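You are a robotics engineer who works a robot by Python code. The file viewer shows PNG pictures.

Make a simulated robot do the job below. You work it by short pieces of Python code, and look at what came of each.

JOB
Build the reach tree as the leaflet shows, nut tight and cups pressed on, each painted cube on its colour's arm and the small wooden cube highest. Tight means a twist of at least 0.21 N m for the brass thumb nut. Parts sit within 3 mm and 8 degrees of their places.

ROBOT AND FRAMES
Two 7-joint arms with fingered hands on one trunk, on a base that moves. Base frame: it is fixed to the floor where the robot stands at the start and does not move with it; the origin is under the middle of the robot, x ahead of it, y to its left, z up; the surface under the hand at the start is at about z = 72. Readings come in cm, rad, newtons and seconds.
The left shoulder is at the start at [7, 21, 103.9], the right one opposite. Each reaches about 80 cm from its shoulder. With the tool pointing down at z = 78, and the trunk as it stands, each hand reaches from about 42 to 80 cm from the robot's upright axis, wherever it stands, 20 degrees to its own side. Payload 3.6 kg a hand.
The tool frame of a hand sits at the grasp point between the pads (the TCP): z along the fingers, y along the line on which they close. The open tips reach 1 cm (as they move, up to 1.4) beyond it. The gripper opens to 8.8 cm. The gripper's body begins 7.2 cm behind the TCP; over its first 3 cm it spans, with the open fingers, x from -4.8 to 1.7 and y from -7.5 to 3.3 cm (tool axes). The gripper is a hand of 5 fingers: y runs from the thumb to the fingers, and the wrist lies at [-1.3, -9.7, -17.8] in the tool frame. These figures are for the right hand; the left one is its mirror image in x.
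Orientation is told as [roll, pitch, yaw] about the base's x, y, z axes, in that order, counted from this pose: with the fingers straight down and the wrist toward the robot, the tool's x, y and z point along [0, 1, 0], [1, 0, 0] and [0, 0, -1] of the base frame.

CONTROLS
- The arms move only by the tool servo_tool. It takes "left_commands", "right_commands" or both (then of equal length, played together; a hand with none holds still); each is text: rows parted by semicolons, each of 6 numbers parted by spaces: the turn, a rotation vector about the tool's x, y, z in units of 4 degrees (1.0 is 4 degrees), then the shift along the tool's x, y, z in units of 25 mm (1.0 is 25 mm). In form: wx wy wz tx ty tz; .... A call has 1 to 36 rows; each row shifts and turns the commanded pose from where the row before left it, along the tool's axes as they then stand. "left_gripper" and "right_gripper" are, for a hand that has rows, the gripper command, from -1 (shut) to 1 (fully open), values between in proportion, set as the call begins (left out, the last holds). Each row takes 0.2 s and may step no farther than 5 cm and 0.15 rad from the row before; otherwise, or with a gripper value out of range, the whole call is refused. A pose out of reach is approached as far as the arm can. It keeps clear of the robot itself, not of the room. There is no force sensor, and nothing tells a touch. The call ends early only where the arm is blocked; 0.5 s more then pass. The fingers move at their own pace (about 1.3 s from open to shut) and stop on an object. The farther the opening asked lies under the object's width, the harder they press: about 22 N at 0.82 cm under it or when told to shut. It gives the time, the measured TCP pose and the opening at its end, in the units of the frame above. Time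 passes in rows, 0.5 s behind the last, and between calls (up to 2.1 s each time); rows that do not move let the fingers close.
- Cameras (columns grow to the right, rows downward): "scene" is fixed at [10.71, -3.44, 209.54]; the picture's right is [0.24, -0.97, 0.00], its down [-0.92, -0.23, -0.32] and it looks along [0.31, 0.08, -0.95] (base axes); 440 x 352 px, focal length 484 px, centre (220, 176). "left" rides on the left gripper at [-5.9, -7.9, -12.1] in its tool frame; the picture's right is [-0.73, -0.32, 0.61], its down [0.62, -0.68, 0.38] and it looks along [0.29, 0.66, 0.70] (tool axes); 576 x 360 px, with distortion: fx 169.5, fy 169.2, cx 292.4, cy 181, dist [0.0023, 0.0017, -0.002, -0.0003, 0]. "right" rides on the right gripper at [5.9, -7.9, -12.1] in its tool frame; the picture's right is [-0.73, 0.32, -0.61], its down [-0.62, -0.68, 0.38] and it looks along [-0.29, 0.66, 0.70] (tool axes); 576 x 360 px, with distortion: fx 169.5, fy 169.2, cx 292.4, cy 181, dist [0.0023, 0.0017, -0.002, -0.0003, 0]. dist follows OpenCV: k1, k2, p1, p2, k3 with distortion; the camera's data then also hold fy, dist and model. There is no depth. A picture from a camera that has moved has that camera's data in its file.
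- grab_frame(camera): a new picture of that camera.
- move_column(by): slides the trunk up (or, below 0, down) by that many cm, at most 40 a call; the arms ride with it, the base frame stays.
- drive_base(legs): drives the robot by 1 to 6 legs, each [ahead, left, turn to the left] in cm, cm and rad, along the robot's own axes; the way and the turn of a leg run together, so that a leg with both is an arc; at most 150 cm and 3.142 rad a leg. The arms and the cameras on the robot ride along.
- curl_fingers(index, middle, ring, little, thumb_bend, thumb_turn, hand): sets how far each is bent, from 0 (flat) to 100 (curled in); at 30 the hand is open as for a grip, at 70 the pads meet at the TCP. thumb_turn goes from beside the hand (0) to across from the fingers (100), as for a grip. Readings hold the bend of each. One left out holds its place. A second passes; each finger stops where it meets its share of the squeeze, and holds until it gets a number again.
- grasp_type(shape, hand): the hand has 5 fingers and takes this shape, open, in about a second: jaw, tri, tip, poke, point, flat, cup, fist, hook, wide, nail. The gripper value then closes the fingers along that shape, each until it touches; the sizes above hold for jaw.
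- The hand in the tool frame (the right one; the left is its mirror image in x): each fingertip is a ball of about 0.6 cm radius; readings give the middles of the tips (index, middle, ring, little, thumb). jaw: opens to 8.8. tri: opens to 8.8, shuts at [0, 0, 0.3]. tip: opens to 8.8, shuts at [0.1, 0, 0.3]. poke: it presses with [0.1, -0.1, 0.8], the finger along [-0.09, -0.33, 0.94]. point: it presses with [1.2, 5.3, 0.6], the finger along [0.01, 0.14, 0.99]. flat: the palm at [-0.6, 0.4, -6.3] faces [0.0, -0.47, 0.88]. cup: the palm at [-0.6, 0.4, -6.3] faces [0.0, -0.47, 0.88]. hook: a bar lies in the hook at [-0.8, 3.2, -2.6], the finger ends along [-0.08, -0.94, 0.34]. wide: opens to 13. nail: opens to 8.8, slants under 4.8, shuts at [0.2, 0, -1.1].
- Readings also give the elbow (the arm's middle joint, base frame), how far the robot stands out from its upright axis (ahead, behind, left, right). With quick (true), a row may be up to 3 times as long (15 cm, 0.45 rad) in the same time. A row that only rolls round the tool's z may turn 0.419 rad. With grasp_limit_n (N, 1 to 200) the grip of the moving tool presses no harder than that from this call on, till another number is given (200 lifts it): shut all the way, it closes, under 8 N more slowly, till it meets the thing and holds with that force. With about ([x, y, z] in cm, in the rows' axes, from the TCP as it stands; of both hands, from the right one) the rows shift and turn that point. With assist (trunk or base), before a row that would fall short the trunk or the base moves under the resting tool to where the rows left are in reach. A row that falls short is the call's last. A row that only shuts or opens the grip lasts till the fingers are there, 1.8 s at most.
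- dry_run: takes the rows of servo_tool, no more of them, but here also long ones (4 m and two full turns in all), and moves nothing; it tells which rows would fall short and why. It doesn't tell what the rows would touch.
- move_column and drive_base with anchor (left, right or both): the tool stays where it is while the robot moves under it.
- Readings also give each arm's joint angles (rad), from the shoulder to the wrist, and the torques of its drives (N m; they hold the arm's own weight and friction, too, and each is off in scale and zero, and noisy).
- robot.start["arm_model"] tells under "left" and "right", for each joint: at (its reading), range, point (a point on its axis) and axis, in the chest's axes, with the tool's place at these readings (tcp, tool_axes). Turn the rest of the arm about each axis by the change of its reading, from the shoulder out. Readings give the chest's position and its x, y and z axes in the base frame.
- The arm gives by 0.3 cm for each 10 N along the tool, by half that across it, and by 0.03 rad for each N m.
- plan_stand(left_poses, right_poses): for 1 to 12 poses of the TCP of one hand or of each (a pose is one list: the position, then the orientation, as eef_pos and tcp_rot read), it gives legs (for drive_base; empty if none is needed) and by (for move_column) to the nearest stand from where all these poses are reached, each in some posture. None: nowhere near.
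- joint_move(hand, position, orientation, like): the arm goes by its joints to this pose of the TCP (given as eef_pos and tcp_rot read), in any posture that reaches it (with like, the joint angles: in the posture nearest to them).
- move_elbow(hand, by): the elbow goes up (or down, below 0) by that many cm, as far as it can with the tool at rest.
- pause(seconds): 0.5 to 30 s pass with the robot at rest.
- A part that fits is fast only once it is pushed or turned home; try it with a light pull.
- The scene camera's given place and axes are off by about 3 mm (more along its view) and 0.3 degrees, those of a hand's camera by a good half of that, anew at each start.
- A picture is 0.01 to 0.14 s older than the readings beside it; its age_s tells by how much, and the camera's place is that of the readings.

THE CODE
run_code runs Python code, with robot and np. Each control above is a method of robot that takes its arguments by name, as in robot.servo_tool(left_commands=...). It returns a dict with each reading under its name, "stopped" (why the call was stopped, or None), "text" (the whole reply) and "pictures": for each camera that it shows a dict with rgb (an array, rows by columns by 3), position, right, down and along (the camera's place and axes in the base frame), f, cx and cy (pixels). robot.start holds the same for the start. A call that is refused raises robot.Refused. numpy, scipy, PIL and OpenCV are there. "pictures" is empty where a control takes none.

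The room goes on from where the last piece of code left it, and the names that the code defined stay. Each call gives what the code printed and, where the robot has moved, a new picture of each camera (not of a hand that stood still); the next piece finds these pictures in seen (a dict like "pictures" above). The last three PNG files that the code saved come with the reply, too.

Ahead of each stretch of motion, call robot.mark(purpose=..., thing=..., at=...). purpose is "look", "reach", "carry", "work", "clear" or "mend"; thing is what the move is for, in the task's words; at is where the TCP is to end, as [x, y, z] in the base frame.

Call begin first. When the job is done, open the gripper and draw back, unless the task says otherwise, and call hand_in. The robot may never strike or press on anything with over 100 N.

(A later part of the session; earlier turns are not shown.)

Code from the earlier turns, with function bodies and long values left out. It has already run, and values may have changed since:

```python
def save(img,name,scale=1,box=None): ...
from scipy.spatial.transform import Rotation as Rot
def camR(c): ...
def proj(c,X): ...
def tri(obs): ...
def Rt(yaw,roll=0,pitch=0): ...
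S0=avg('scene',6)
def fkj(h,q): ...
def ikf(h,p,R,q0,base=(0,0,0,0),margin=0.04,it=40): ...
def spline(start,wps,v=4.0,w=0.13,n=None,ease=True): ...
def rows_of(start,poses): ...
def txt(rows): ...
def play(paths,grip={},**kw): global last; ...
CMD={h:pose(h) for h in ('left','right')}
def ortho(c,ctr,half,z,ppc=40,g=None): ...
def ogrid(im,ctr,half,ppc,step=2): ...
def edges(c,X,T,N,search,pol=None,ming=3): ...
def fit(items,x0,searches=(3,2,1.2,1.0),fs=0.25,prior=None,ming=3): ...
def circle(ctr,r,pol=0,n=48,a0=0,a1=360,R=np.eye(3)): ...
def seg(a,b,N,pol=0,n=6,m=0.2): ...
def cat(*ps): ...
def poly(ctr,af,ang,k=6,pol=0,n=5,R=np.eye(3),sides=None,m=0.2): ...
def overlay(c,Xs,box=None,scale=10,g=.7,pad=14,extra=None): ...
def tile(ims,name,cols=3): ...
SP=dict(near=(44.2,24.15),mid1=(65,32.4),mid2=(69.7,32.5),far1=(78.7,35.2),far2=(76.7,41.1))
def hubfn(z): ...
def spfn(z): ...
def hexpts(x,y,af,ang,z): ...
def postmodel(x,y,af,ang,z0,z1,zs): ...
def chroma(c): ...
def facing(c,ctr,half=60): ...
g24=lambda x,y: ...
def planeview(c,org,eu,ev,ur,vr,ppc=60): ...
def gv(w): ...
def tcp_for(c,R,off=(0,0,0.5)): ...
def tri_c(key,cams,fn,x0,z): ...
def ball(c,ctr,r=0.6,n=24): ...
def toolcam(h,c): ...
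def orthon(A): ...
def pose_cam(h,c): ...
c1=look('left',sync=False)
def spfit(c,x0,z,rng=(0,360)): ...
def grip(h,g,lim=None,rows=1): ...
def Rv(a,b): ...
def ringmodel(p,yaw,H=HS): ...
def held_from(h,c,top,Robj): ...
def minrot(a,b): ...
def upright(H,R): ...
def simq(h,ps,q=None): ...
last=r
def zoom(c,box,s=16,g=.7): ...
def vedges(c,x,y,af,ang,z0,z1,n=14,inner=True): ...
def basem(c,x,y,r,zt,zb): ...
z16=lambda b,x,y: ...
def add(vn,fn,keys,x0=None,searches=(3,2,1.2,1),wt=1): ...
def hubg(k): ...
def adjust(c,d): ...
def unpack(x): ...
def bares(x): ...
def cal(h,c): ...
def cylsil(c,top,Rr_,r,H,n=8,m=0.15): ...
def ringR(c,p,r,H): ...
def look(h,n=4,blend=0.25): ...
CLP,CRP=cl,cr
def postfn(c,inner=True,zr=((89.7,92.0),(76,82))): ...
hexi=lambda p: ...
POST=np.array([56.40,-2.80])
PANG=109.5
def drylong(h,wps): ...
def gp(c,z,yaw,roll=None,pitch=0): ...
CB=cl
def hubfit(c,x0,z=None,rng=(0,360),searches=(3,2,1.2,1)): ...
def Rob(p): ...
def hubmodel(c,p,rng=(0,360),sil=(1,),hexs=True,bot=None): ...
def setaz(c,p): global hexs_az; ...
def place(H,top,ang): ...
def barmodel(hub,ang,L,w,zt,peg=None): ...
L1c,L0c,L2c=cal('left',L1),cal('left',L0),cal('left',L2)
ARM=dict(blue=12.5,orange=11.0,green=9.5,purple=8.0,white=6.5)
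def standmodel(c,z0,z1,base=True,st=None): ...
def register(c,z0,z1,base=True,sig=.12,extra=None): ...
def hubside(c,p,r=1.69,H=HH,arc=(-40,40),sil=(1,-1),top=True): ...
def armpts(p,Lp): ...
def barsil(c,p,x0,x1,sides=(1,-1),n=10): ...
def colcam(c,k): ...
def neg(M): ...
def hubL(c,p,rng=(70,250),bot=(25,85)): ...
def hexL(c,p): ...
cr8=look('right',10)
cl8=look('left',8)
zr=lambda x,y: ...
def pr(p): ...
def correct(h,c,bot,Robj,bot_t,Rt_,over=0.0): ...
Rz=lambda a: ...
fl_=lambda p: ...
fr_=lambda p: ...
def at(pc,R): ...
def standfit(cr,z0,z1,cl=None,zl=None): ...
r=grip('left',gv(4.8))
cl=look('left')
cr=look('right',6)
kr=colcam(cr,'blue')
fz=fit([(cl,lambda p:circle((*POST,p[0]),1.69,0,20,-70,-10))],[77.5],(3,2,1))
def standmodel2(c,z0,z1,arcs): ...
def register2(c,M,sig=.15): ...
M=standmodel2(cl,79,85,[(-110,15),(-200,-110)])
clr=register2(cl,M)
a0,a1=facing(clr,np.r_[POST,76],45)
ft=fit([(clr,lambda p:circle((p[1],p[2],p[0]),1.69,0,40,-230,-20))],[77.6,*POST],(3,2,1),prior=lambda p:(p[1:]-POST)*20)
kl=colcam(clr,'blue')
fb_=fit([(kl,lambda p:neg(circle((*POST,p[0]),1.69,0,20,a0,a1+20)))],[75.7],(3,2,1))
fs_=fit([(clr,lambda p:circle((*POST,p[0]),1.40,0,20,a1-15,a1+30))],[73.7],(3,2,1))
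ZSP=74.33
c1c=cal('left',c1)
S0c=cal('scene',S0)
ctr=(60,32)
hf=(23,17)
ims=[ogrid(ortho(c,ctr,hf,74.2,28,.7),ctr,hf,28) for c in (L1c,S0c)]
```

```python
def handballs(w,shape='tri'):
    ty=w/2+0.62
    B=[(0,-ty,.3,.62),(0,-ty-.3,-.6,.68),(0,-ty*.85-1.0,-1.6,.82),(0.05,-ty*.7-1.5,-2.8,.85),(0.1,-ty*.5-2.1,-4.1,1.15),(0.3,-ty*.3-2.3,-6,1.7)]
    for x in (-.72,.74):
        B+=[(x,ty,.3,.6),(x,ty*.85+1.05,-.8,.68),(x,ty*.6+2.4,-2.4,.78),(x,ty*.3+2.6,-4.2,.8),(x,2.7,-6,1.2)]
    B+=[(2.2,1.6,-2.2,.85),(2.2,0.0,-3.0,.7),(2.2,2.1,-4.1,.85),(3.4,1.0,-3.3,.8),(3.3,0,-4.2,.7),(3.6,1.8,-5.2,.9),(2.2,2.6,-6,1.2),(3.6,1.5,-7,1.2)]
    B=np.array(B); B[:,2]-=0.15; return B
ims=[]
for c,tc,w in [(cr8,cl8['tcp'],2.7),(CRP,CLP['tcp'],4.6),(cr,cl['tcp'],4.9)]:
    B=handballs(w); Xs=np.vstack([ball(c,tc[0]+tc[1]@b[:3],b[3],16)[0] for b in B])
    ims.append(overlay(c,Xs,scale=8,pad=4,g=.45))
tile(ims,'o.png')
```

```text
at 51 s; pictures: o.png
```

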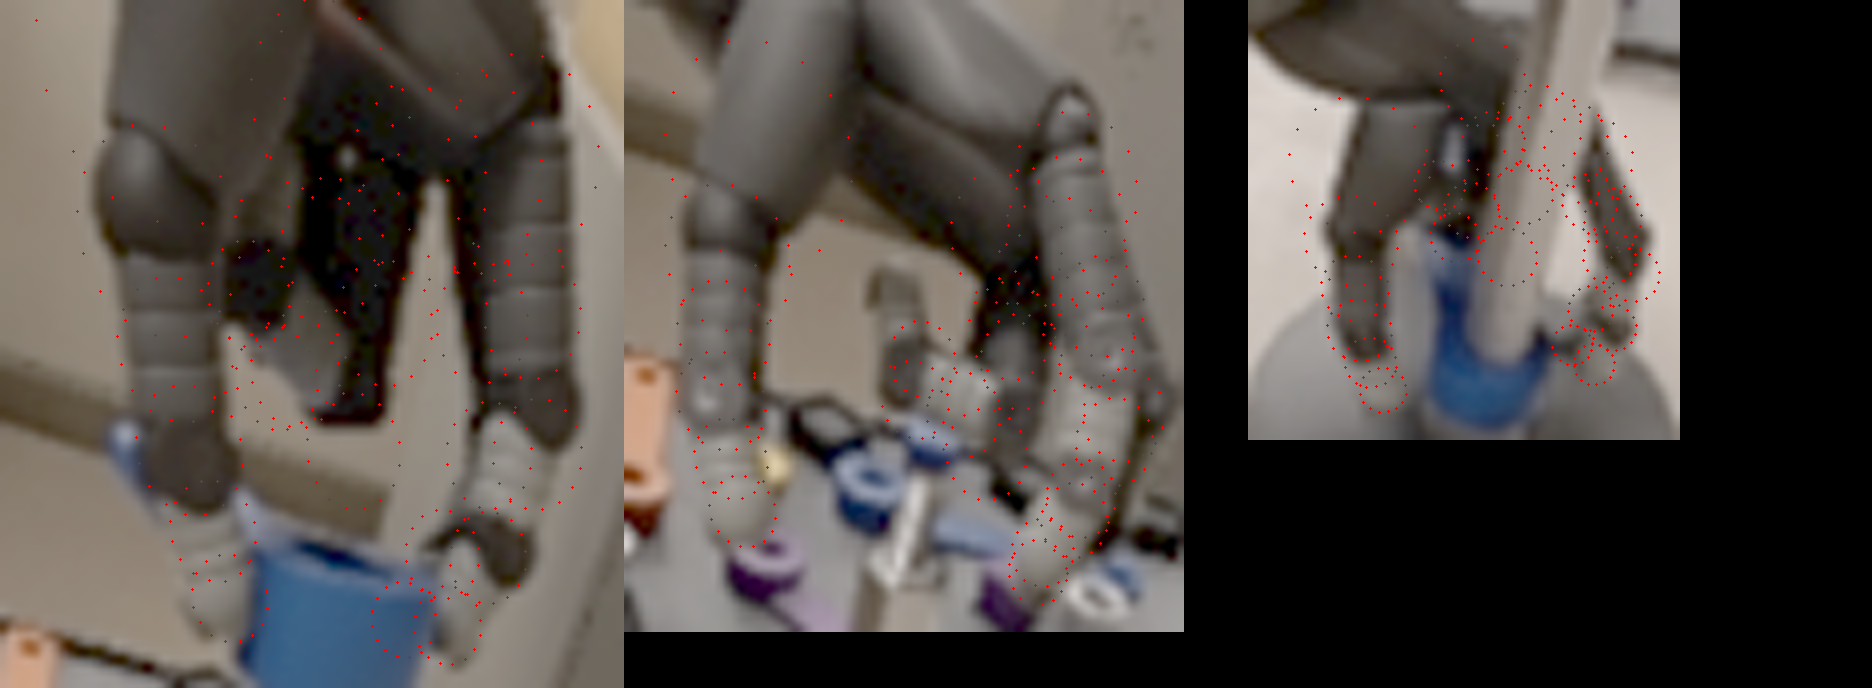

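```python
OB={'mid1':('c',65.45,32.5,1.42,74.33),'near':('c',44.42,24.18,1.42,74.33),'far1':('c',79.15,35.2,1.42,74.33),'far2':('c',77.15,41.2,1.42,74.33),'nut':('c',49.0,34.4,1.55,74.2),
'cubeP':('b',61.3,31.0,1.22,1.22,44,75.0),'cubeB':('b',56.45,41.15,1.22,1.22,5,75.0),'cubeG':('b',79.55,31.4,1.22,1.22,6,75.0),'cubeO':('b',80.4,25.95,1.22,1.22,32,75.0),
'cup1':('b',45.7,19.7,1.65,1.65,18,74.3),'cup2':('b',51.3,40.5,1.65,1.65,54,74.3),'cup3':('b',61.4,41.9,1.65,1.65,52,74.3),'cup4':('b',68.2,42.8,1.65,1.65,8,74.3),'cup5':('b',75.0,44.8,1.65,1.65,14,74.3)}
ADIR=dict(orange=98.7,green=-80,purple=-35.4,white=160.7)
HUBS=dict(orange=(44.63,29.07),green=(74.74,36.53),purple=(50.8,27.2),white=(70.93,23.83))
for k,a in ADIR.items():
    x,y=HUBS[k]; u=np.array([np.cos(np.radians(a)),np.sin(np.radians(a))]); Lb=ARM[k]+1.4
    OB[k]=('c',x,y,1.7,74.5); OB[k+'bar']=('b',x+u[0]*Lb/2,y+u[1]*Lb/2,Lb/2,1.08,a,73.15); OB[k+'peg']=('b',x+u[0]*ARM[k],y+u[1]*ARM[k],.45,.45,a,73.8)
OB['rimF']=('b',80.55,35.1,.2,12.3,9.3,73.4); OB['rimL']=('b',58.4,44.0,20.3,.2,9.5,73.4); OB['rimR']=('b',62.3,19.5,20.3,.2,9.5,73.4)
def clear(tcp,w,skip=(),B=None,obs=None):
    B=handballs(w) if B is None else B; X=tcp[0]+B[:,:3]@tcp[1].T; best=(9,None,None)
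    for k,o in (obs or OB).items():
        if k in skip: continue
        if o[0]=='c': dh=np.linalg.norm(X[:,:2]-o[1:3],axis=1)-o[3]
        else:
            q=abs((X[:,:2]-o[1:3])@Rz(o[5])[:2,:2])-o[3:5]; dh=np.linalg.norm(np.maximum(q,0),axis=1)+np.minimum(q.max(1),0)
        dv=X[:,2]-o[-1]; d=np.hypot(np.maximum(dh,0),np.maximum(dv,0))+np.minimum(np.maximum(dh,dv),0)-B[:,3]; i=np.argmin(d)
        if d[i]<best[0]: best=(round(float(d[i]),2),k,int(i))
    return best
for y in range(-40,60,10): print(y,clear(gp(OB['mid1'][1:3],73.47,y),3.9,['mid1']))
```

```text
-40 (1.99, 'cubeP', 0)
-30 (1.56, 'cubeP', 0)
-20 (1.15, 'cubeP', 0)
-10 (0.76, 'cubeP', 0)
0 (0.42, 'cubeP', 0)
10 (-0.02, 'cubeP', 2)
20 (-0.38, 'cubeP', 2)
30 (-0.54, 'cubeP', 2)
40 (-0.65, 'cubeP', 1)
50 (-0.54, 'cubeP', 2)
at 51 s; pictures: none, as the robot has not moved
```

```python
TILT=-27
def reach(h,wps,fine,g,thing,v=4.5,vf=1.4,w=.14,purpose='reach',check=True):
    ps=spline(CMD[h],wps,v,w); ps+=spline(wps[-1],fine,vf,w,ease=False) if fine else []
    r=robot.dry_run(**{h+'_commands':txt(rows_of(CMD[h],ps))}); print(len(ps),'rows:',r['text'].split('\n')[0])
    if 'every row' not in r['text']: return None
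    if thing: robot.mark(purpose=purpose,thing=thing,at=[round(float(x),1) for x in ps[-1][0]])
    r=play({h:ps},{} if g is None else {h:g}); print('  elbow',r[h+'_elbow'],'tips',[r[h+'_fingertips'][i] for i in (0,1,4)]); return r
def up(t,d): return (t[0]+[0,0,d],t[1])
p,R=CMD['left']; tg=gp(OB['mid1'][1:3],73.45,-15)
r=reach('left',[(p+R@[0,0,-2.5]+[0,0,1],R),(p+[-2.5,6,6.5],Rt(24,-27)),gp((61,26,0),82,-8),up(tg,3.6)],[up(tg,.7),tg],gv(3.9),'second spacer')
cl=look('left')
def spfit2(c,x0,z):
    return fit([(c,lambda p:cat(circle((p[0],p[1],z),1.41,0),circle((p[0],p[1],z),0.97,0)))],x0,(3,2,1.5,1))
f=spfit2(cl,OB['mid1'][1:3],ZSP); print(f[:3])
save(overlay(cl,cat(circle((*f[0],ZSP),1.41),circle((*f[0],ZSP),.97))[0],scale=10,pad=25),'o.png')
```

```text
14 rows: left hand would fall short: row 9 (row 9: joint 3 at its end (1 is at the shoulder); short by 3.1 cm and 0.052 rad; another posture of the arm reaches the last pose; with assist the robot looks for a place from which the rows are in reach)
left cam-pose vs cmd [-0.14  0.07 -0.14] [0.02 0.02 0.12]
(array([64.8 , 31.58]), 0.418651140294101, 75)
at 51 s; pictures: scene, o.png
```

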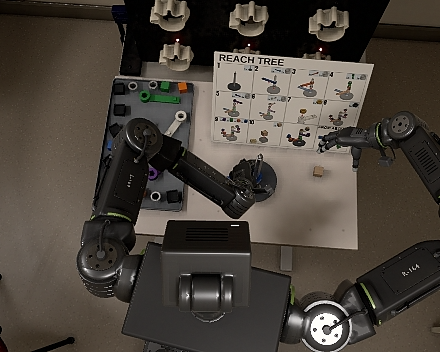

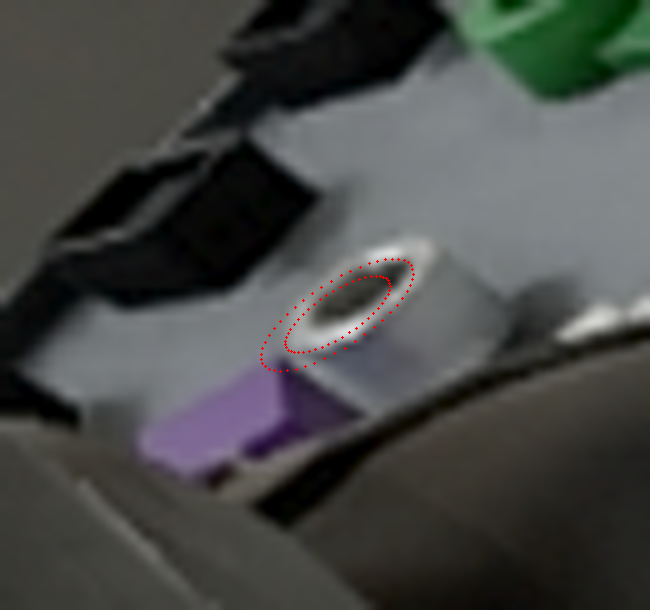

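```python
def test(h,wps,fine=None,v=4.5,vf=1.4,w=.14):
    ps=spline(CMD[h],wps,v,w); ps+=spline(wps[-1],fine,vf,w,ease=False) if fine else []
    r=robot.dry_run(**{h+'_commands':txt(rows_of(CMD[h],ps))}); print(len(ps),r['text'].split('\n')[0][:150]); return ps
p,R=CMD['left']
A=[(p+R@[0,0,-2.5]+[0,0,1],R)]
for mid in ([(p+[-2.5,6,6.5],Rt(10,-27)),gp((58,24,0),82,-15)],[(p+[-2.5,6,6.5],Rt(24,-27)),gp((56,20,0),84,-10),gp((59,30,0),82,-15)],[(p+[-2.5,6,6.5],Rt(24,-27)),gp((60,22,0),82,15),gp((65,31,0),80,5)]):
    ps=test('left',A+mid+[up(tg,3.6)],[up(tg,.7),tg]); simq('left',ps)
ps=test('left',[(p+R@[0,0,-2.5]+[0,0,1],R),(p+[-2.5,6,6.5],Rt(24,-27)),gp((61,26,0),82,-8),up(tg,3.6)],[up(tg,.7),tg],v=3,w=.08); simq('left',ps)
```

```text
15 left hand would fall short: row 9 (row 9: joint 3 at its end (1 is at the shoulder); short by 2.0 cm and 0.035 rad; another posture of the arm reaches
q [ 1.21  0.95 -1.98  1.1  -0.24  0.49  2.19] e 0.0 elbow [ 36.16  44.21 107.83]
15 every row is in reach
q [ 1.08  0.98 -1.75  1.1   2.64 -0.51 -0.8 ] e 0.0 elbow [ 34.97  44.54 106.32]
16 every row is in reach
q [ 1.31  0.92 -2.18  1.1   0.02  0.48  2.03] e 0.0 elbow [ 37.31  43.7  109.11]
19 left hand would fall short: row 13 (row 13: joint 3 at its end (1 is at the shoulder); short by 2.6 cm and 0.035 rad; another posture of the arm reach
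q [ 0.99  0.98 -1.58  1.1   2.48 -0.54 -0.71] e 0.0 elbow [ 34.22  44.61 105.24]
at 51 s; pictures: scene
```

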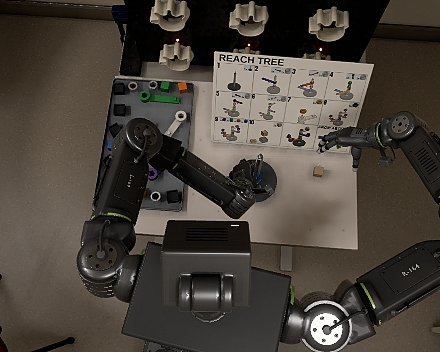

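```python
def simq(h,ps,q=None,verbose=False):
    q=np.array(last[h+'_joint angles']) if q is None else q; ch=np.array(last['chest position']); b=(ch[0]-.5,ch[1]-.25,0,ch[2]-103.8)
    mx=0;m6=9;ez=999
    for p,R in ps:
        q2,e=ikf(h,p,R,q,b); mx=max(mx,abs(q2-q).max()); q=q2; m6=min(m6,abs(q[5])); el=fkj(h,q)[3][3]+ch; ez=min(ez,el[2])
    print('q',q,'e',round(e,2),'elbow',el,'maxstep %.2f min|q6| %.2f min elbow z %.0f'%(mx,m6,ez)); return q
cands=[[(p+[-2.5,6,6.5],Rt(24,-27)),gp((56,20,0),84,-10),gp((59,30,0),82,-15)],
[(p+[-2.5,6,6.5],Rt(15,-27)),gp((56,18,0),86,-15,-15),gp((61,30,0),82,-18,-18)],
[(p+[-2.5,6,6.5],Rt(10,-22)),gp((56,18,0),84,-22,-12),gp((62,30,0),81,-22,-20)]]
for mid in cands:
    ps=test('left',A+mid+[up(tg,3.6)],[up(tg,.7),tg]); simq('left',ps)
```

```text
15 every row is in reach
q [ 1.08  0.98 -1.75  1.1   2.64 -0.51 -0.8 ] e 0.0 elbow [ 34.97  44.54 106.32] maxstep 0.99 min|q6| 0.11 min elbow z 106
16 every row is in reach
q [ 1.09  0.98 -1.75  1.1   2.65 -0.51 -0.8 ] e 0.0 elbow [ 35.    44.53 106.35] maxstep 0.70 min|q6| 0.19 min elbow z 106
16 every row is in reach
q [ 1.09  0.98 -1.75  1.1   2.65 -0.51 -0.8 ] e 0.0 elbow [ 35.02  44.53 106.37] maxstep 0.91 min|q6| 0.20 min elbow z 106
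at 51 s; pictures: scene
```

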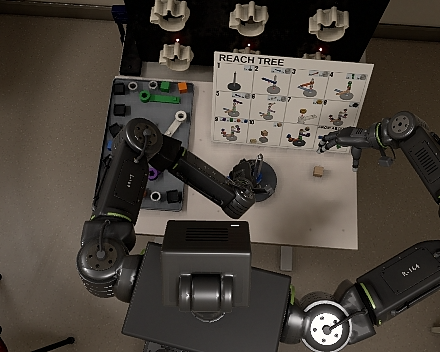

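```python
r=reach('left',A+cands[1]+[up(tg,3.6)],[up(tg,.7),tg],gv(3.9),'second spacer')
cl=look('left')
f=spfit2(cl,OB['mid1'][1:3],ZSP); print(f[:3])
save(overlay(cl,cat(circle((*f[0],ZSP),1.41),circle((*f[0],ZSP),.97))[0],scale=10,pad=25),'o.png')
cs=look('scene',6); cr=look('right',6)
def barfit(c,k,zt,a0,hub=None):
    kc=colcam(c,k); hub=POST if hub is None else hub
    return fit([(kc,lambda p:neg(barmodel(hub,p[0],p[1],p[2],zt)))],[a0,ARM[k]+1.4,2.1],(3,2,1.5,1))[:3]
print('blue bar',barfit(cs,'blue',76.1,PANG))
```

```text
16 rows: every row is in reach
left pos [65.68 32.37 73.74] rpy [-26.9   0.  -15.2] err [ 0.15 -0.25  0.02] [ 0.1 -0.  -0.2] open 3.98 q [ 1.03  0.99 -1.64  1.13  2.5  -0.52 -0.7 ]
t 55.5 stopped None chest [11.12, -0.0, 115.57]
  elbow [34.29, 44.97, 105.58] tips [[-0.76, 2.58, 0.23], [0.68, 2.63, 0.27], [-0.05, -2.5, 0.29]]
left cam-pose vs cmd [ 0.24 -0.06 -0.02] [-0.12  0.08 -0.25]
(array([65.47, 32.4 ]), 0.20398125869721015, 89)
right cam-pose vs cmd [ 0.    0.11 -0.05] [0.01 0.03 0.04]
blue bar (array([109.82,  13.84,   2.25]), 0.07867079127739936, 33)
at 55 s; pictures: scene, left, o.png
```

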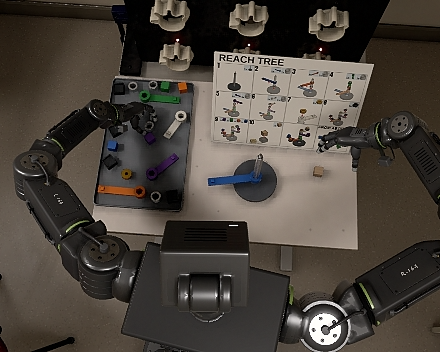

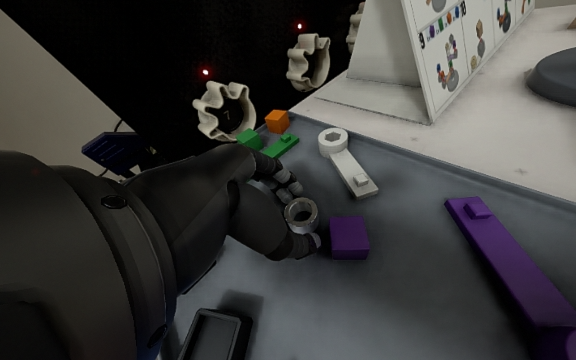

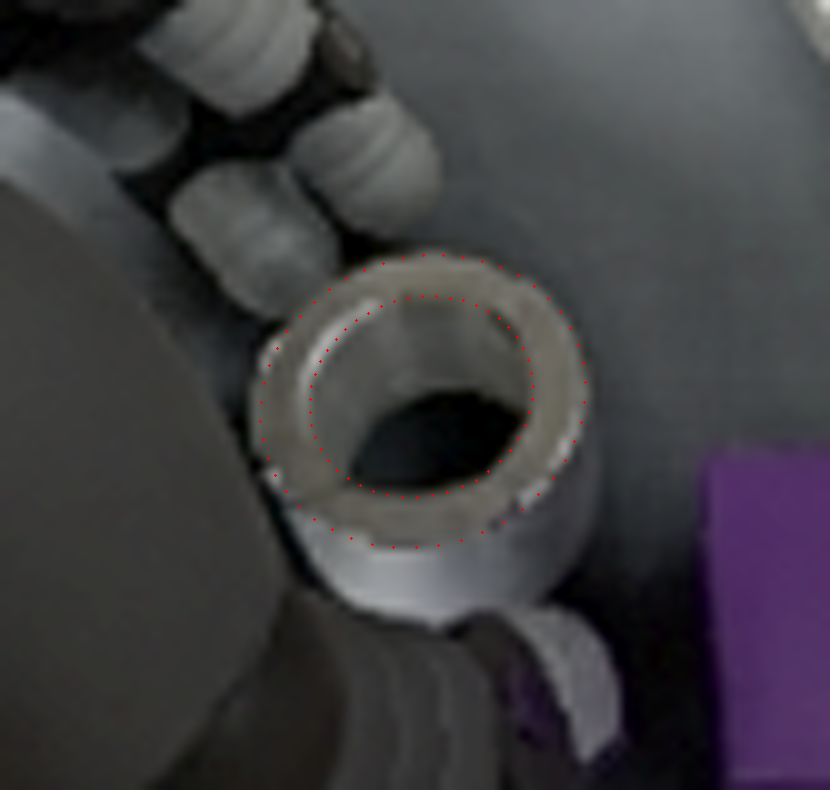

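```python
r=grip('left',-1,12)
c2=look('left'); f=spfit2(c2,(65.47,32.4),ZSP); print(f[:3])
H=(c2['tcp'][1].T@(np.r_[f[0],ZSP]-c2['tcp'][0]),c2['tcp'][1].T@Rz(-15)); print(H[0])
wps=[up(CMD['left'],4),place(H,(62,22,90),-12),place(H,(57.5,6,98),-5),place(H,(*POST,97.1),0)]
ps=test('left',wps,v=4); simq('left',ps)
```

```text
left pos [65.66 32.39 73.77] rpy [-26.9   0.  -15.2] err [ 0.13 -0.23  0.05] [ 0.1 -0.  -0.2] open 2.21 q [ 1.03  0.99 -1.64  1.14  2.5  -0.52 -0.7 ]
t 57.0 stopped None chest [11.11, -0.0, 115.57]
  tips [[-0.76, 1.72, 0.41], [0.71, 1.61, 0.4], [2.08, -0.59, -4.96], [3.11, -0.59, -5.37], [0.07, -1.96, 0.34]]
left cam-pose vs cmd [ 0.2  -0.05  0.01] [-0.11  0.06 -0.23]
(array([65.46, 32.38]), 0.25963769310776696, 86)
[-0.5  -0.06 -0.43]
13 every row is in reach
q [ 1.78  0.55 -1.93  2.19  0.76 -1.    2.14] e 0.0 elbow [ 45.07  34.57 120.47] maxstep 0.41 min|q6| 0.33 min elbow z 107
at 57 s; pictures: scene, left
```

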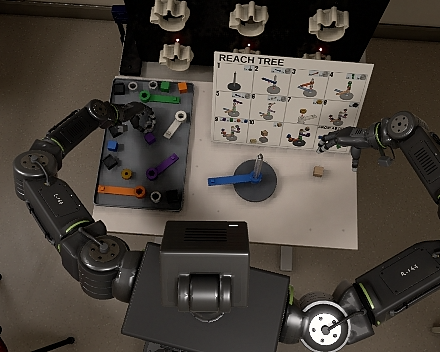

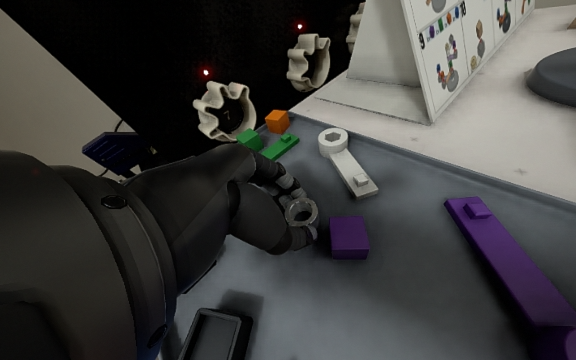

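```python
r=reach('left',wps,None,None,'second spacer',v=4,purpose='carry')
cl=look('left'); cr=look('right',6)
tile([zoom(cr,(245,55,305,125),14,.55),zoom(cl,(272,187,332,257),14,.6)],'o.png',2)
```

```text
13 rows: every row is in reach
left pos [56.54 -2.9  96.56] rpy [-27.   -0.2  -0.1] err [ 0.07 -0.35  0.07] [ 0.  -0.2  0.1] open 2.24 q [ 1.62  0.57 -1.79  2.2   0.72 -1.1   2.05]
t 60.9 stopped None chest [11.12, -0.1, 116.47]
  elbow [45.1, 35.2, 117.35] tips [[-0.7, 1.58, 0.26], [0.89, 1.6, 0.34], [0.05, -1.96, 0.18]]
left cam-pose vs cmd [-0.09  0.04  0.09] [-0.01 -0.19  0.05]
right cam-pose vs cmd [-0.05  0.03 -0.11] [ 0.03 -0.09  0.01]
at 61 s; pictures: scene, left, o.png
```

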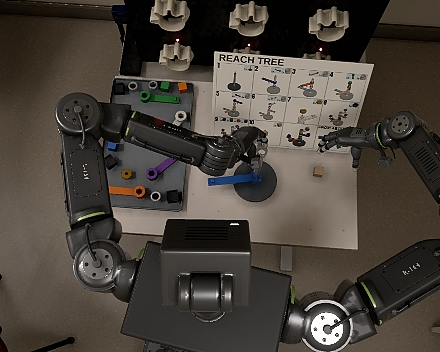

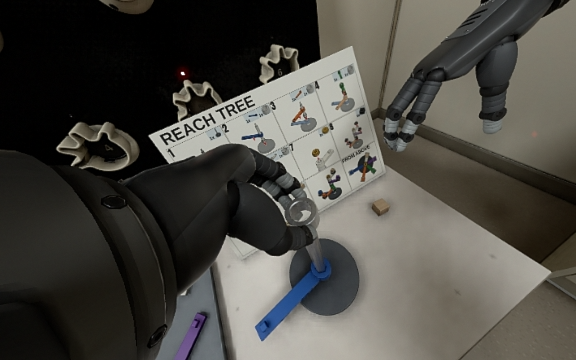

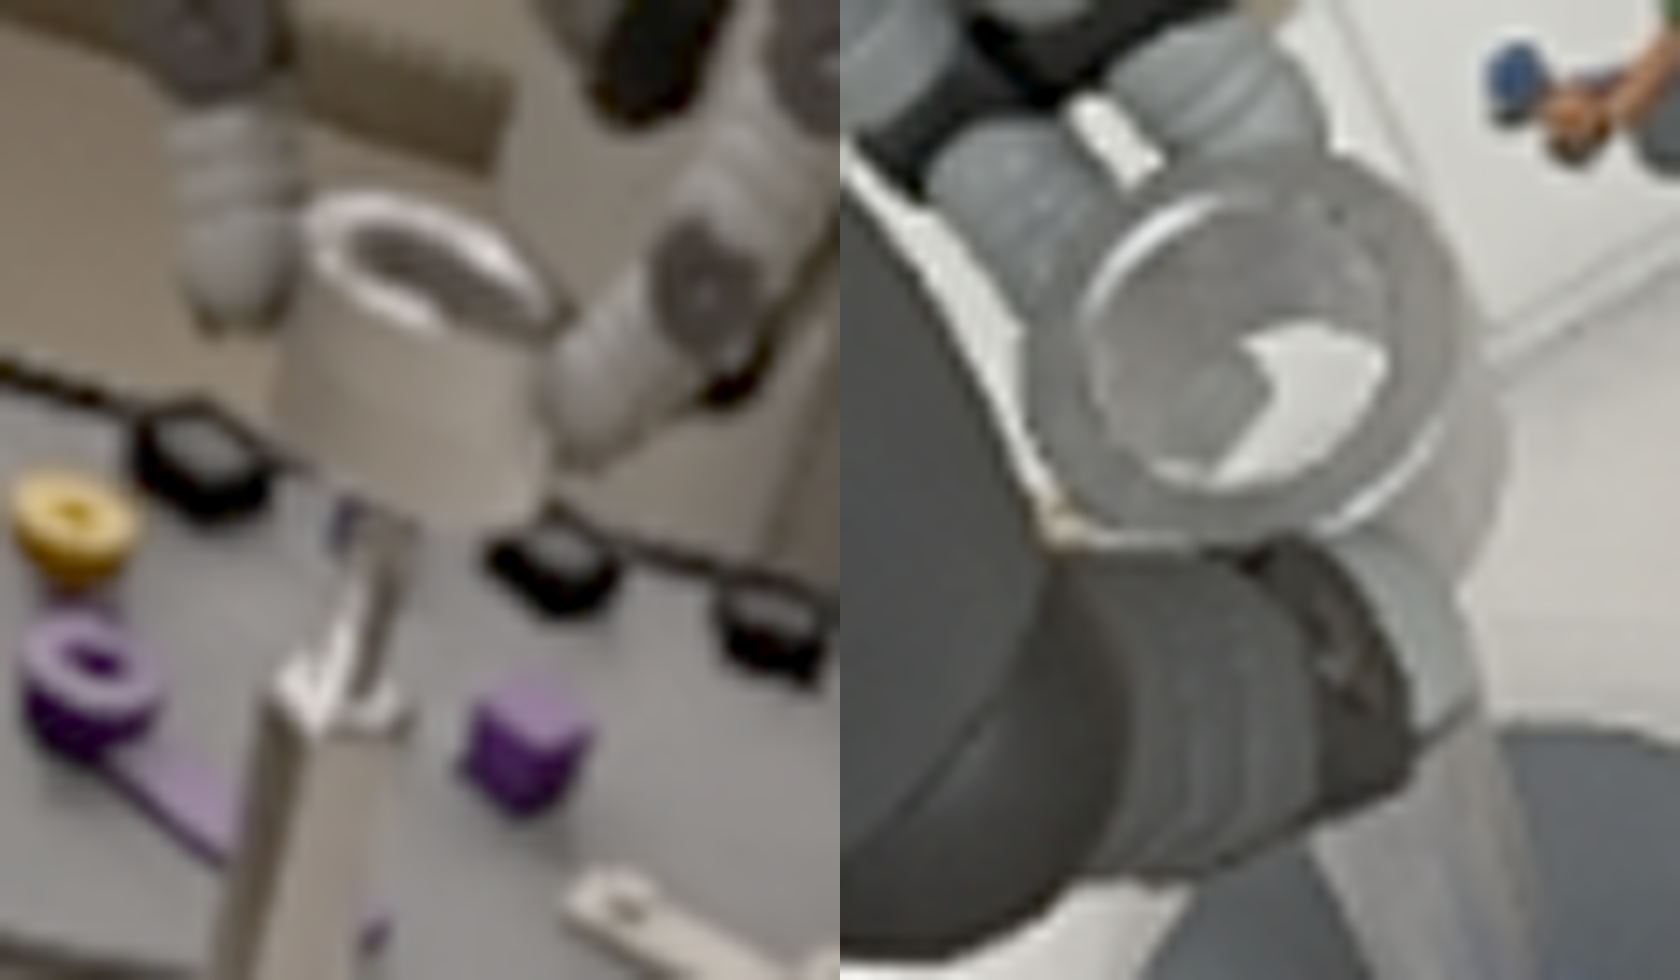

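```python
HS=1.8
def ringL(c,p):
    R=Rv(p[3],p[4]); top=np.array(p[:3]); a0,_=facing(c,top,0)
    return cat(circle(top,1.41,0,16,a0+75,a0+160,R),circle(top,1.41,0,8,a0-110,a0-80,R),circle(top,0.98,0,36,0,360,R),circle(top-R[:,2]*HS,1.41,0,10,a0+55,a0+85,R),circle(top-R[:,2]*(HS-.05),0.97,0,8,a0+140,a0+185,R))
def ringS(c,p):
    R=Rv(p[3],p[4]); top=np.array(p[:3]); a0,_=facing(c,top,0)
    return cat(circle(top,1.41,-1,20,a0+110,a0+260,R),circle(top-R[:,2]*HS,1.41,0,14,a0-60,a0+70,R),cylsil(c,top-R[:,2]*.8,R,1.41,HS-.8,n=6,m=.1))
def ringfit(cl,cr,p0,zl=(80,87),zr=(80,92)):
    clr=register(cl,*zl); crr=register(cr,*zr)
    f=fit([(clr,lambda p:ringL(clr,p)),(crr,lambda p:ringS(crr,p))],p0,(2.5,2,1.5,1),fs=.4,prior=lambda p:p[3:5]*.05); p=f[0]
    bot=p[:3]-Rv(*p[3:5])[:,2]*HS; print(f[:3],'bottom-post',bot-np.r_[POST,0])
    ul=proj(clr,p[:3])[0].astype(int); ur=proj(crr,p[:3])[0].astype(int)
    tile([overlay(crr,ringS(crr,p)[0],scale=13,g=.55,box=(ur[0]-30,ur[1]-18,ur[0]+30,ur[1]+50),extra=standmodel(crr,84,92.3,False)[0]),overlay(clr,ringL(clr,p)[0],scale=13,g=.6,box=(ul[0]-28,ul[1]-22,ul[0]+32,ul[1]+48),extra=standmodel(clr,82,89,False)[0])],'o.png',2)
    return p,bot
X,e_=tri([(cl,(272+(1243-840)/14-.5,187+345/14-.5)),(cr,(245+432/14-.5,55+272/14-.5))]); print(X,e_)
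rg,bot=ringfit(cl,cr,[*X,0,0])
```

```text
[56.31 -2.75 97.08] [array([0.4, 0.6]), array([ 0.4, -0.1])]
register [ 0.03 -0.07 -0.   -0.05 -0.05 -0.01] 0.1 124
register [-0.01 -0.06  0.05 -0.04 -0.07 -0.01] 0.1 132
(array([56.45, -2.8 , 97.17, -3.07,  0.15]), 0.2192589842308592, 115) bottom-post [ 0.04 -0.1  95.37]
at 61 s; pictures: o.png
```

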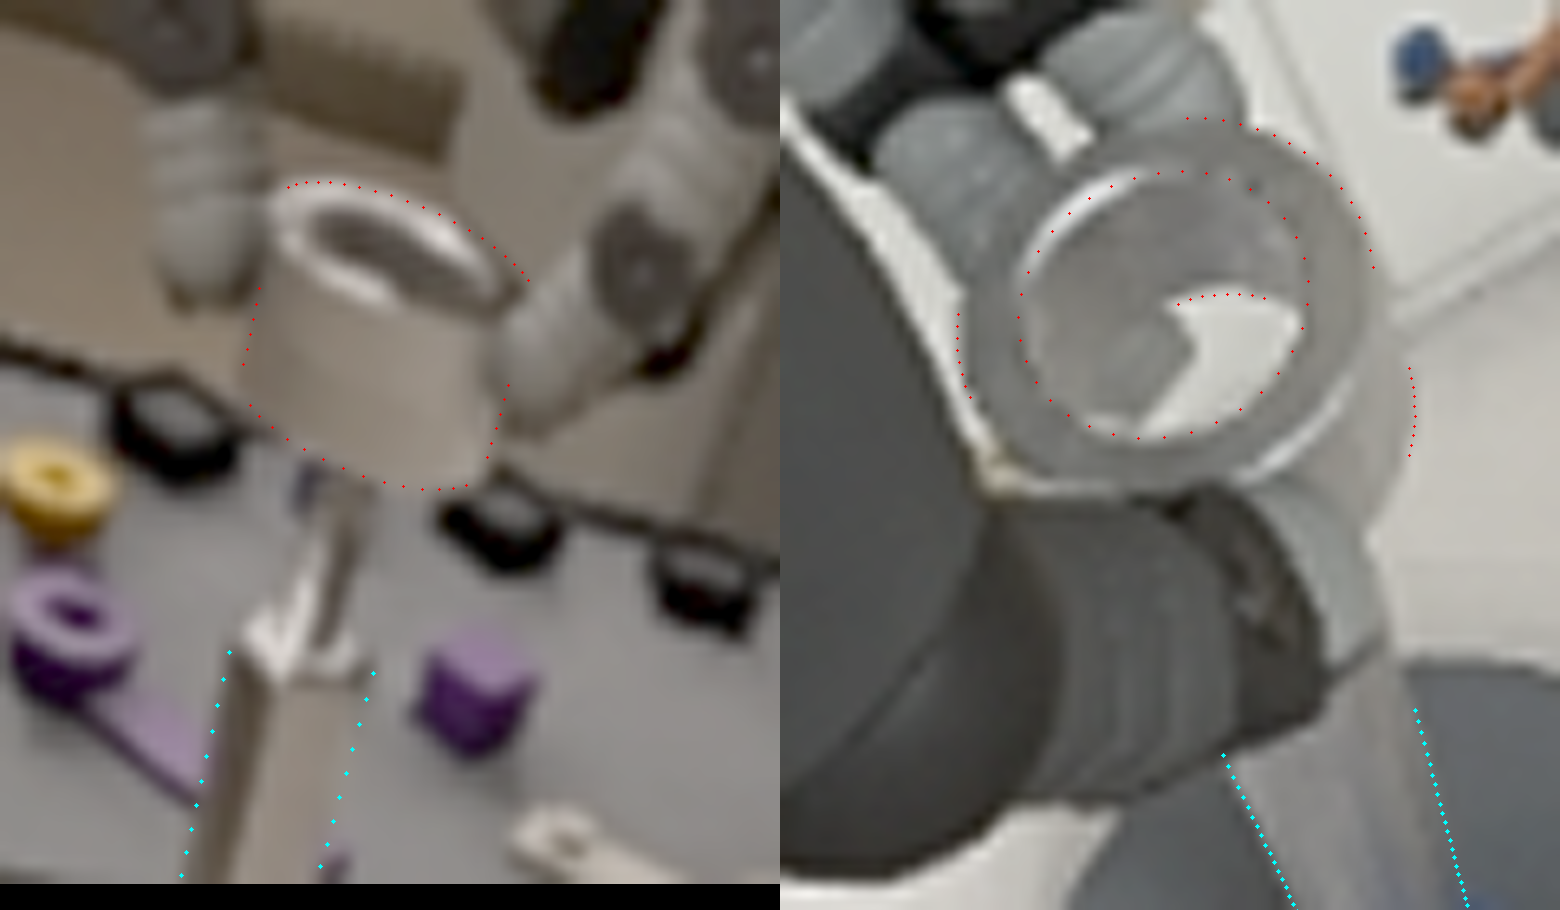

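```python
def enter(t1,bot_z,depth=1.6):
    """t1: pose with the part's bottom centred at bot_z; go down, slowly through the hexagon's top"""
    a=up(t1,93.0-bot_z); b=up(t1,92.47-depth-bot_z)
    ps=spline(CMD['left'],[t1],v=1,w=.06,ease=False)+spline(t1,[a],v=1.0,ease=False)+spline(a,[b],v=.45,ease=False)
    r=robot.dry_run(left_commands=txt(rows_of(CMD['left'],ps)))
    if 'every row' not in r['text']: print(r['text']); return
    r=play({'left':ps}); print('  tips',[r['left_fingertips'][i] for i in (0,1,4)],r['left_joint torques']); return r
t1=correct('left',cl,bot,Rv(*rg[3:5]),np.r_[POST,95.0],Rv(*(rg[3:5]*.5)))
r=enter(t1,95.0)
cl=look('left'); cr=look('right',6)
tile([zoom(cr,(235,70,305,140),12,.55),zoom(cl,(265,180,335,250),12,.6)],'o.png',2)
```

```text
left pos [56.36 -2.61 92.19] rpy [-25.4  -0.2  -0.1] err [-0.06 -0.13  0.19] [ 0.1 -0.2  0.1] open 2.37 q [ 1.53  0.55 -1.83  2.16  0.6  -1.1   2.06]
t 62.9 stopped None chest [11.12, -0.13, 116.47]
  tips [[-0.64, 1.62, 0.32], [0.61, 1.58, 0.23], [-0.07, -1.83, 0.18]] [11.08, 0.12, 5.99, -0.36, -0.52, -0.08, 0.0]
left cam-pose vs cmd [-0.05  0.07  0.26] [ 0.1  -0.12  0.03]
right cam-pose vs cmd [-0.04  0.   -0.11] [ 0.05 -0.1   0.  ]
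at 63 s; pictures: scene, left, o.png
```

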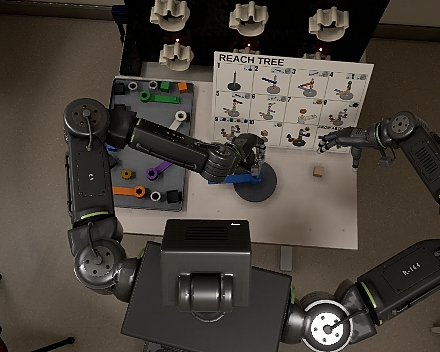

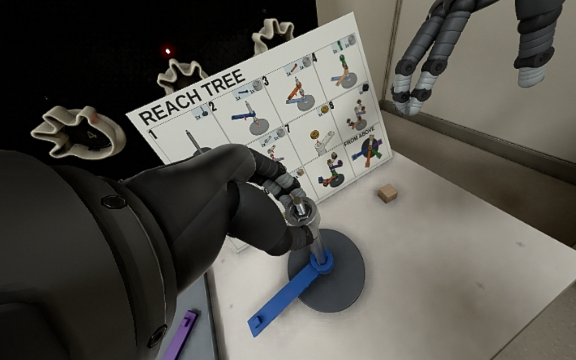

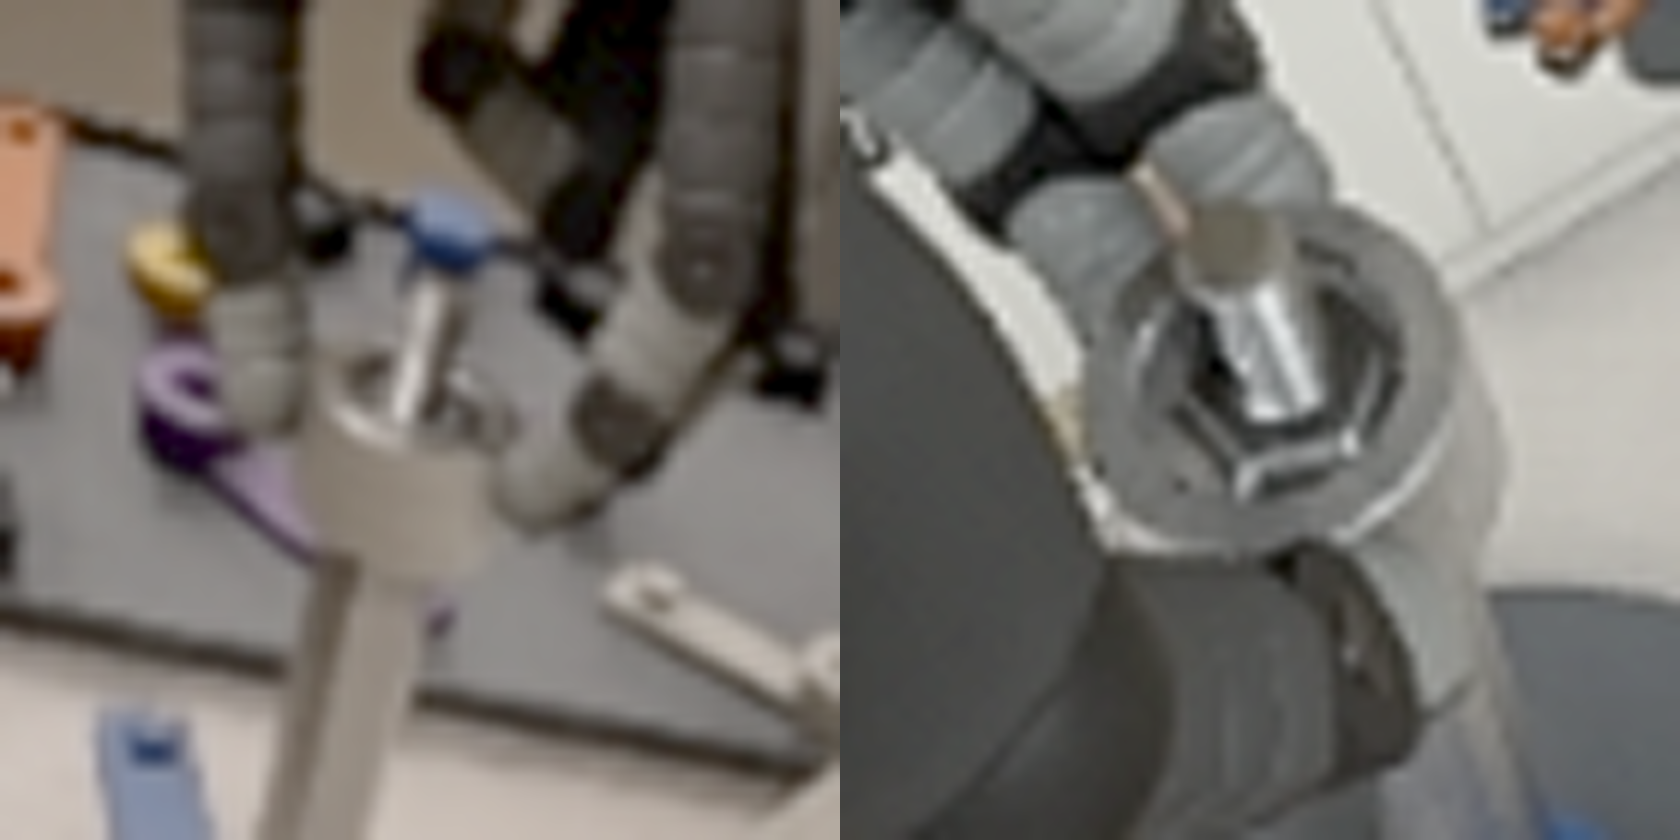

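```python
def lower(dz,v=2.0,wopen=4.4,thing=''):
    t0=CMD['left']; a=up(t0,-dz+1.0)
    ps=spline(t0,[a],v=v)+spline(a,[up(t0,-dz)],n=2)
    r=robot.dry_run(left_commands=txt(rows_of(t0,ps)))
    if 'every row' not in r['text']: print(r['text']); return
    r=play({'left':ps}); print('  tips',[r['left_fingertips'][i] for i in (0,1,4)],r['left_joint torques'],r['left_elbow']); return r
r=lower(90.87-77.4)
c2=look('left')
robot.mark(purpose='clear',thing='second spacer',at=list(CMD['left'][0]))
r=grip('left',gv(4.5)); print(r['left_joint torques'])
cl=look('left'); cr=look('right',6)
def stackz(cl,zt,rr):
    M=cat(vedges(cl,*POST,1.6,PANG,zt+1.5,zt+7,n=30,inner=False),circle((*POST,73.7),6.49,1,60,-200,15)); clr=register2(cl,M)
    a0,_=facing(clr,np.r_[POST,zt],0)
    ft=fit([(clr,lambda p:circle((*POST,p[0]),rr,0,40,a0-70,a0+140))],[zt],(3,2,1)); print('top',ft[:3]); return clr,ft[0][0]
clr,zt=stackz(cl,79.3,1.41)
tile([zoom(cr,(215,100,295,200),9,.55),overlay(clr,np.vstack([circle((*POST,79.3),1.41)[0],circle((*POST,77.5),1.69,0,30,120,300)[0],circle((*POST,75.5),1.69,0,30,120,300)[0]]),box=(265,175,345,265),scale=10,g=.5)],'o.png',2)
```

```text
left pos [56.5  -2.61 78.87] rpy [-25.4  -0.5  -0.3] err [ 0.08 -0.13  0.34] [ 0.1 -0.4 -0.2] open 2.24 q [ 1.24  0.48 -1.95  1.92  0.24 -0.96  2.15]
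t 65.2 stopped None chest [11.0, -0.17, 116.55]
  tips [[-0.66, 1.72, 0.24], [0.72, 1.65, 0.31], [-0.09, -1.84, 0.18]] [8.54, 1.87, 3.27, -0.09, 0.14, -0.39, -0.14] [44.51, 32.99, 106.43]
left cam-pose vs cmd [0.08 0.02 0.43] [-0.02 -0.36 -0.07]
left pos [56.42 -2.48 78.65] rpy [-25.4  -0.3  -0.1] err [-0.   -0.    0.12] [ 0.1 -0.2  0.1] open 4.42 q [ 1.23  0.48 -1.95  1.92  0.23 -0.96  2.15]
t 67.0 stopped None chest [11.15, -0.12, 116.44]
  tips [[-0.71, 2.77, 0.36], [0.68, 2.86, 0.31], [2.04, -0.66, -4.88], [3.1, -0.73, -5.24], [0.0, -2.92, 0.17]]
[11.32, 0.23, 6.47, 1.39, -0.45, 0.15, 0.03]
left cam-pose vs cmd [0.09 0.07 0.02] [ 0.08 -0.21 -0.11]
right cam-pose vs cmd [-0.05  0.02 -0.1 ] [ 0.04 -0.1   0.01]
register [-0.18  0.07 -0.03 -0.06 -0.46  0.02] 0.11 113
top (array([79.41]), 0.18968017737371384, 36)
at 67 s; pictures: scene, left, o.png
```

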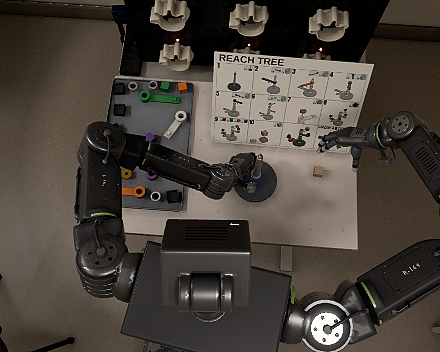

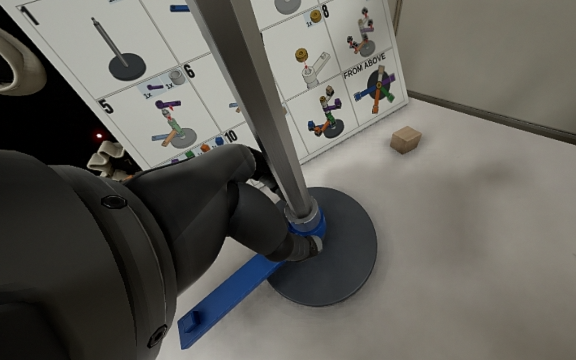

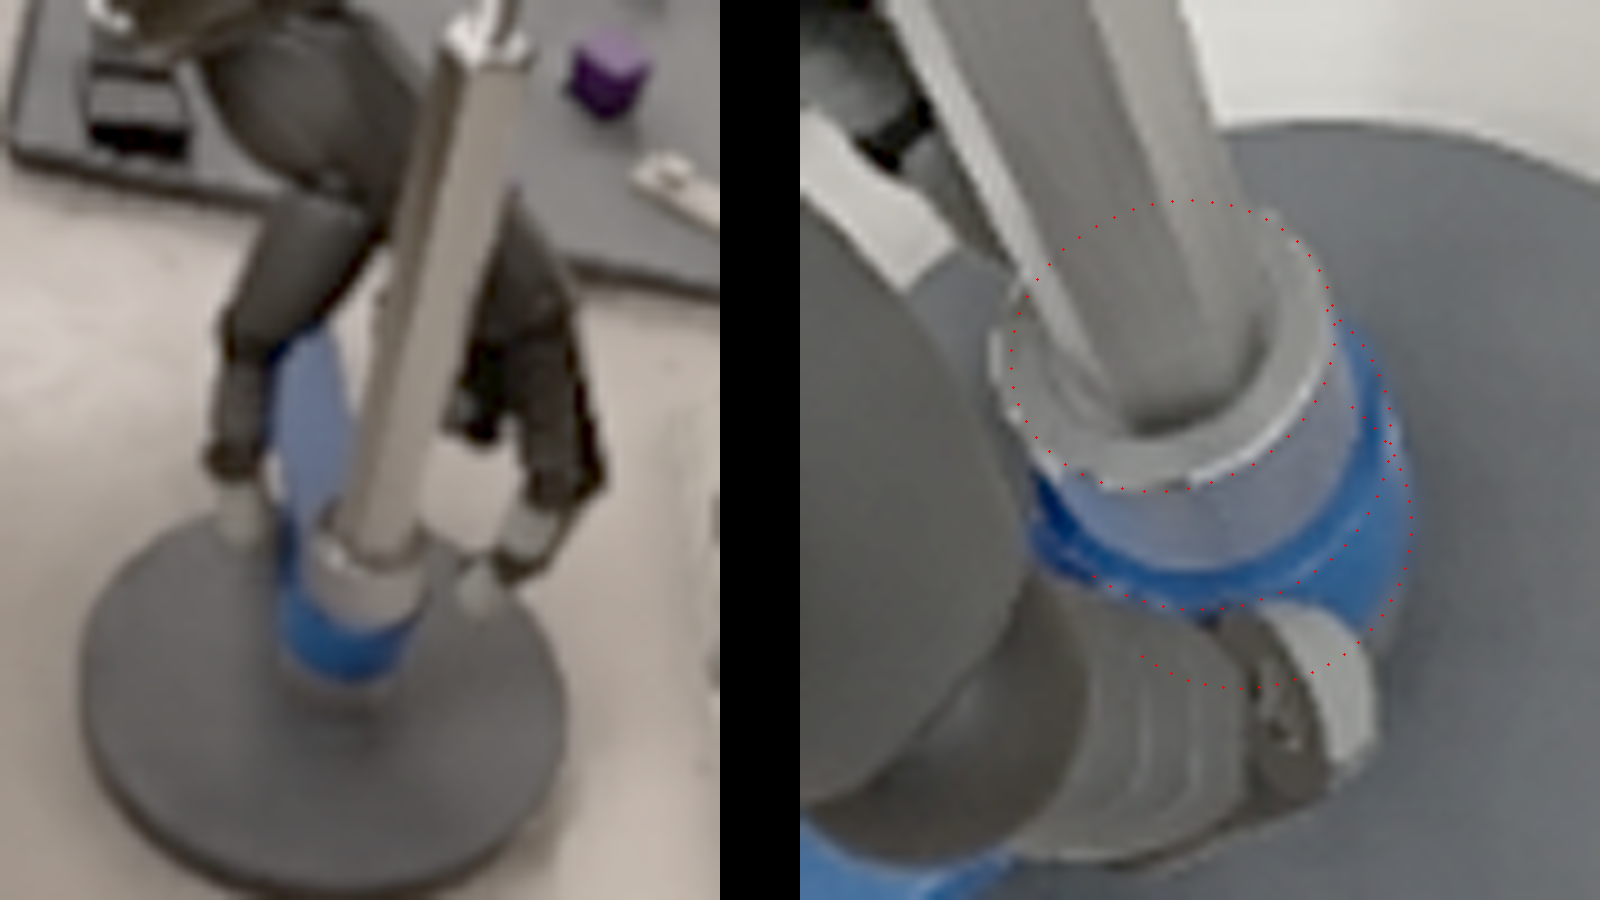

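```python
OB.pop('mid1',None)
for y in range(-170,-20,10): print(y,clear(gp(HUBS['orange'],73.47,y),4.4,['orange']))
p,R=CMD['left']
A=[(p+R@[0,0,-2.5]+[0,0,1],R)]
for y0 in (-40,-130):
    tg=gp(HUBS['orange'],73.47,y0)
    seq=A+[(p+[-2,7,5],Rt(-12,-27)),up(tg,4),tg,up(tg,8),gp((52,12,0),97,y0+50),gp(POST,96.5,y0+70.8),gp(POST,80.3,y0+70.8)]
    ps=spline(CMD['left'],seq); drylong('left',seq); simq('left',ps)
```

```text
-170 (-0.26, 'near', 16)
-160 (-0.35, 'near', 16)
-150 (-0.35, 'near', 16)
-140 (-0.27, 'near', 16)
-130 (-0.3, 'near', 12)
-120 (-0.76, 'near', 12)
-110 (-0.76, 'near', 12)
-100 (-0.62, 'near', 12)
-90 (-0.17, 'orangebar', 0)
-80 (-0.17, 'orangebar', 0)
-70 (-0.17, 'orangebar', 0)
-60 (-0.17, 'orangebar', 0)
-50 (-0.08, 'orangebar', 0)
-40 (0.21, 'orangebar', 0)
-30 (0.39, 'nut', 19)
left hand would fall short: row 6 (row 6: joint 4 at its end (1 is at the shoulder); short by 3.7 cm and 0.14 rad; another posture of the arm reaches the last pose; with assist the robot looks for a place from which the rows are in reach)
q [ 1.55  0.13 -2.28  1.94  0.51 -1.33  2.96] e 0.0 elbow [ 48.59  22.52 114.12] maxstep 1.08 min|q6| 0.05 min elbow z 108
every row is in reach
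q [ 1.58  0.34 -2.31  1.51 -0.27  0.32  2.32] e 0.0 elbow [ 47.61  28.89 115.04] maxstep 0.56 min|q6| 0.07 min elbow z 108
at 67 s; pictures: scene
```

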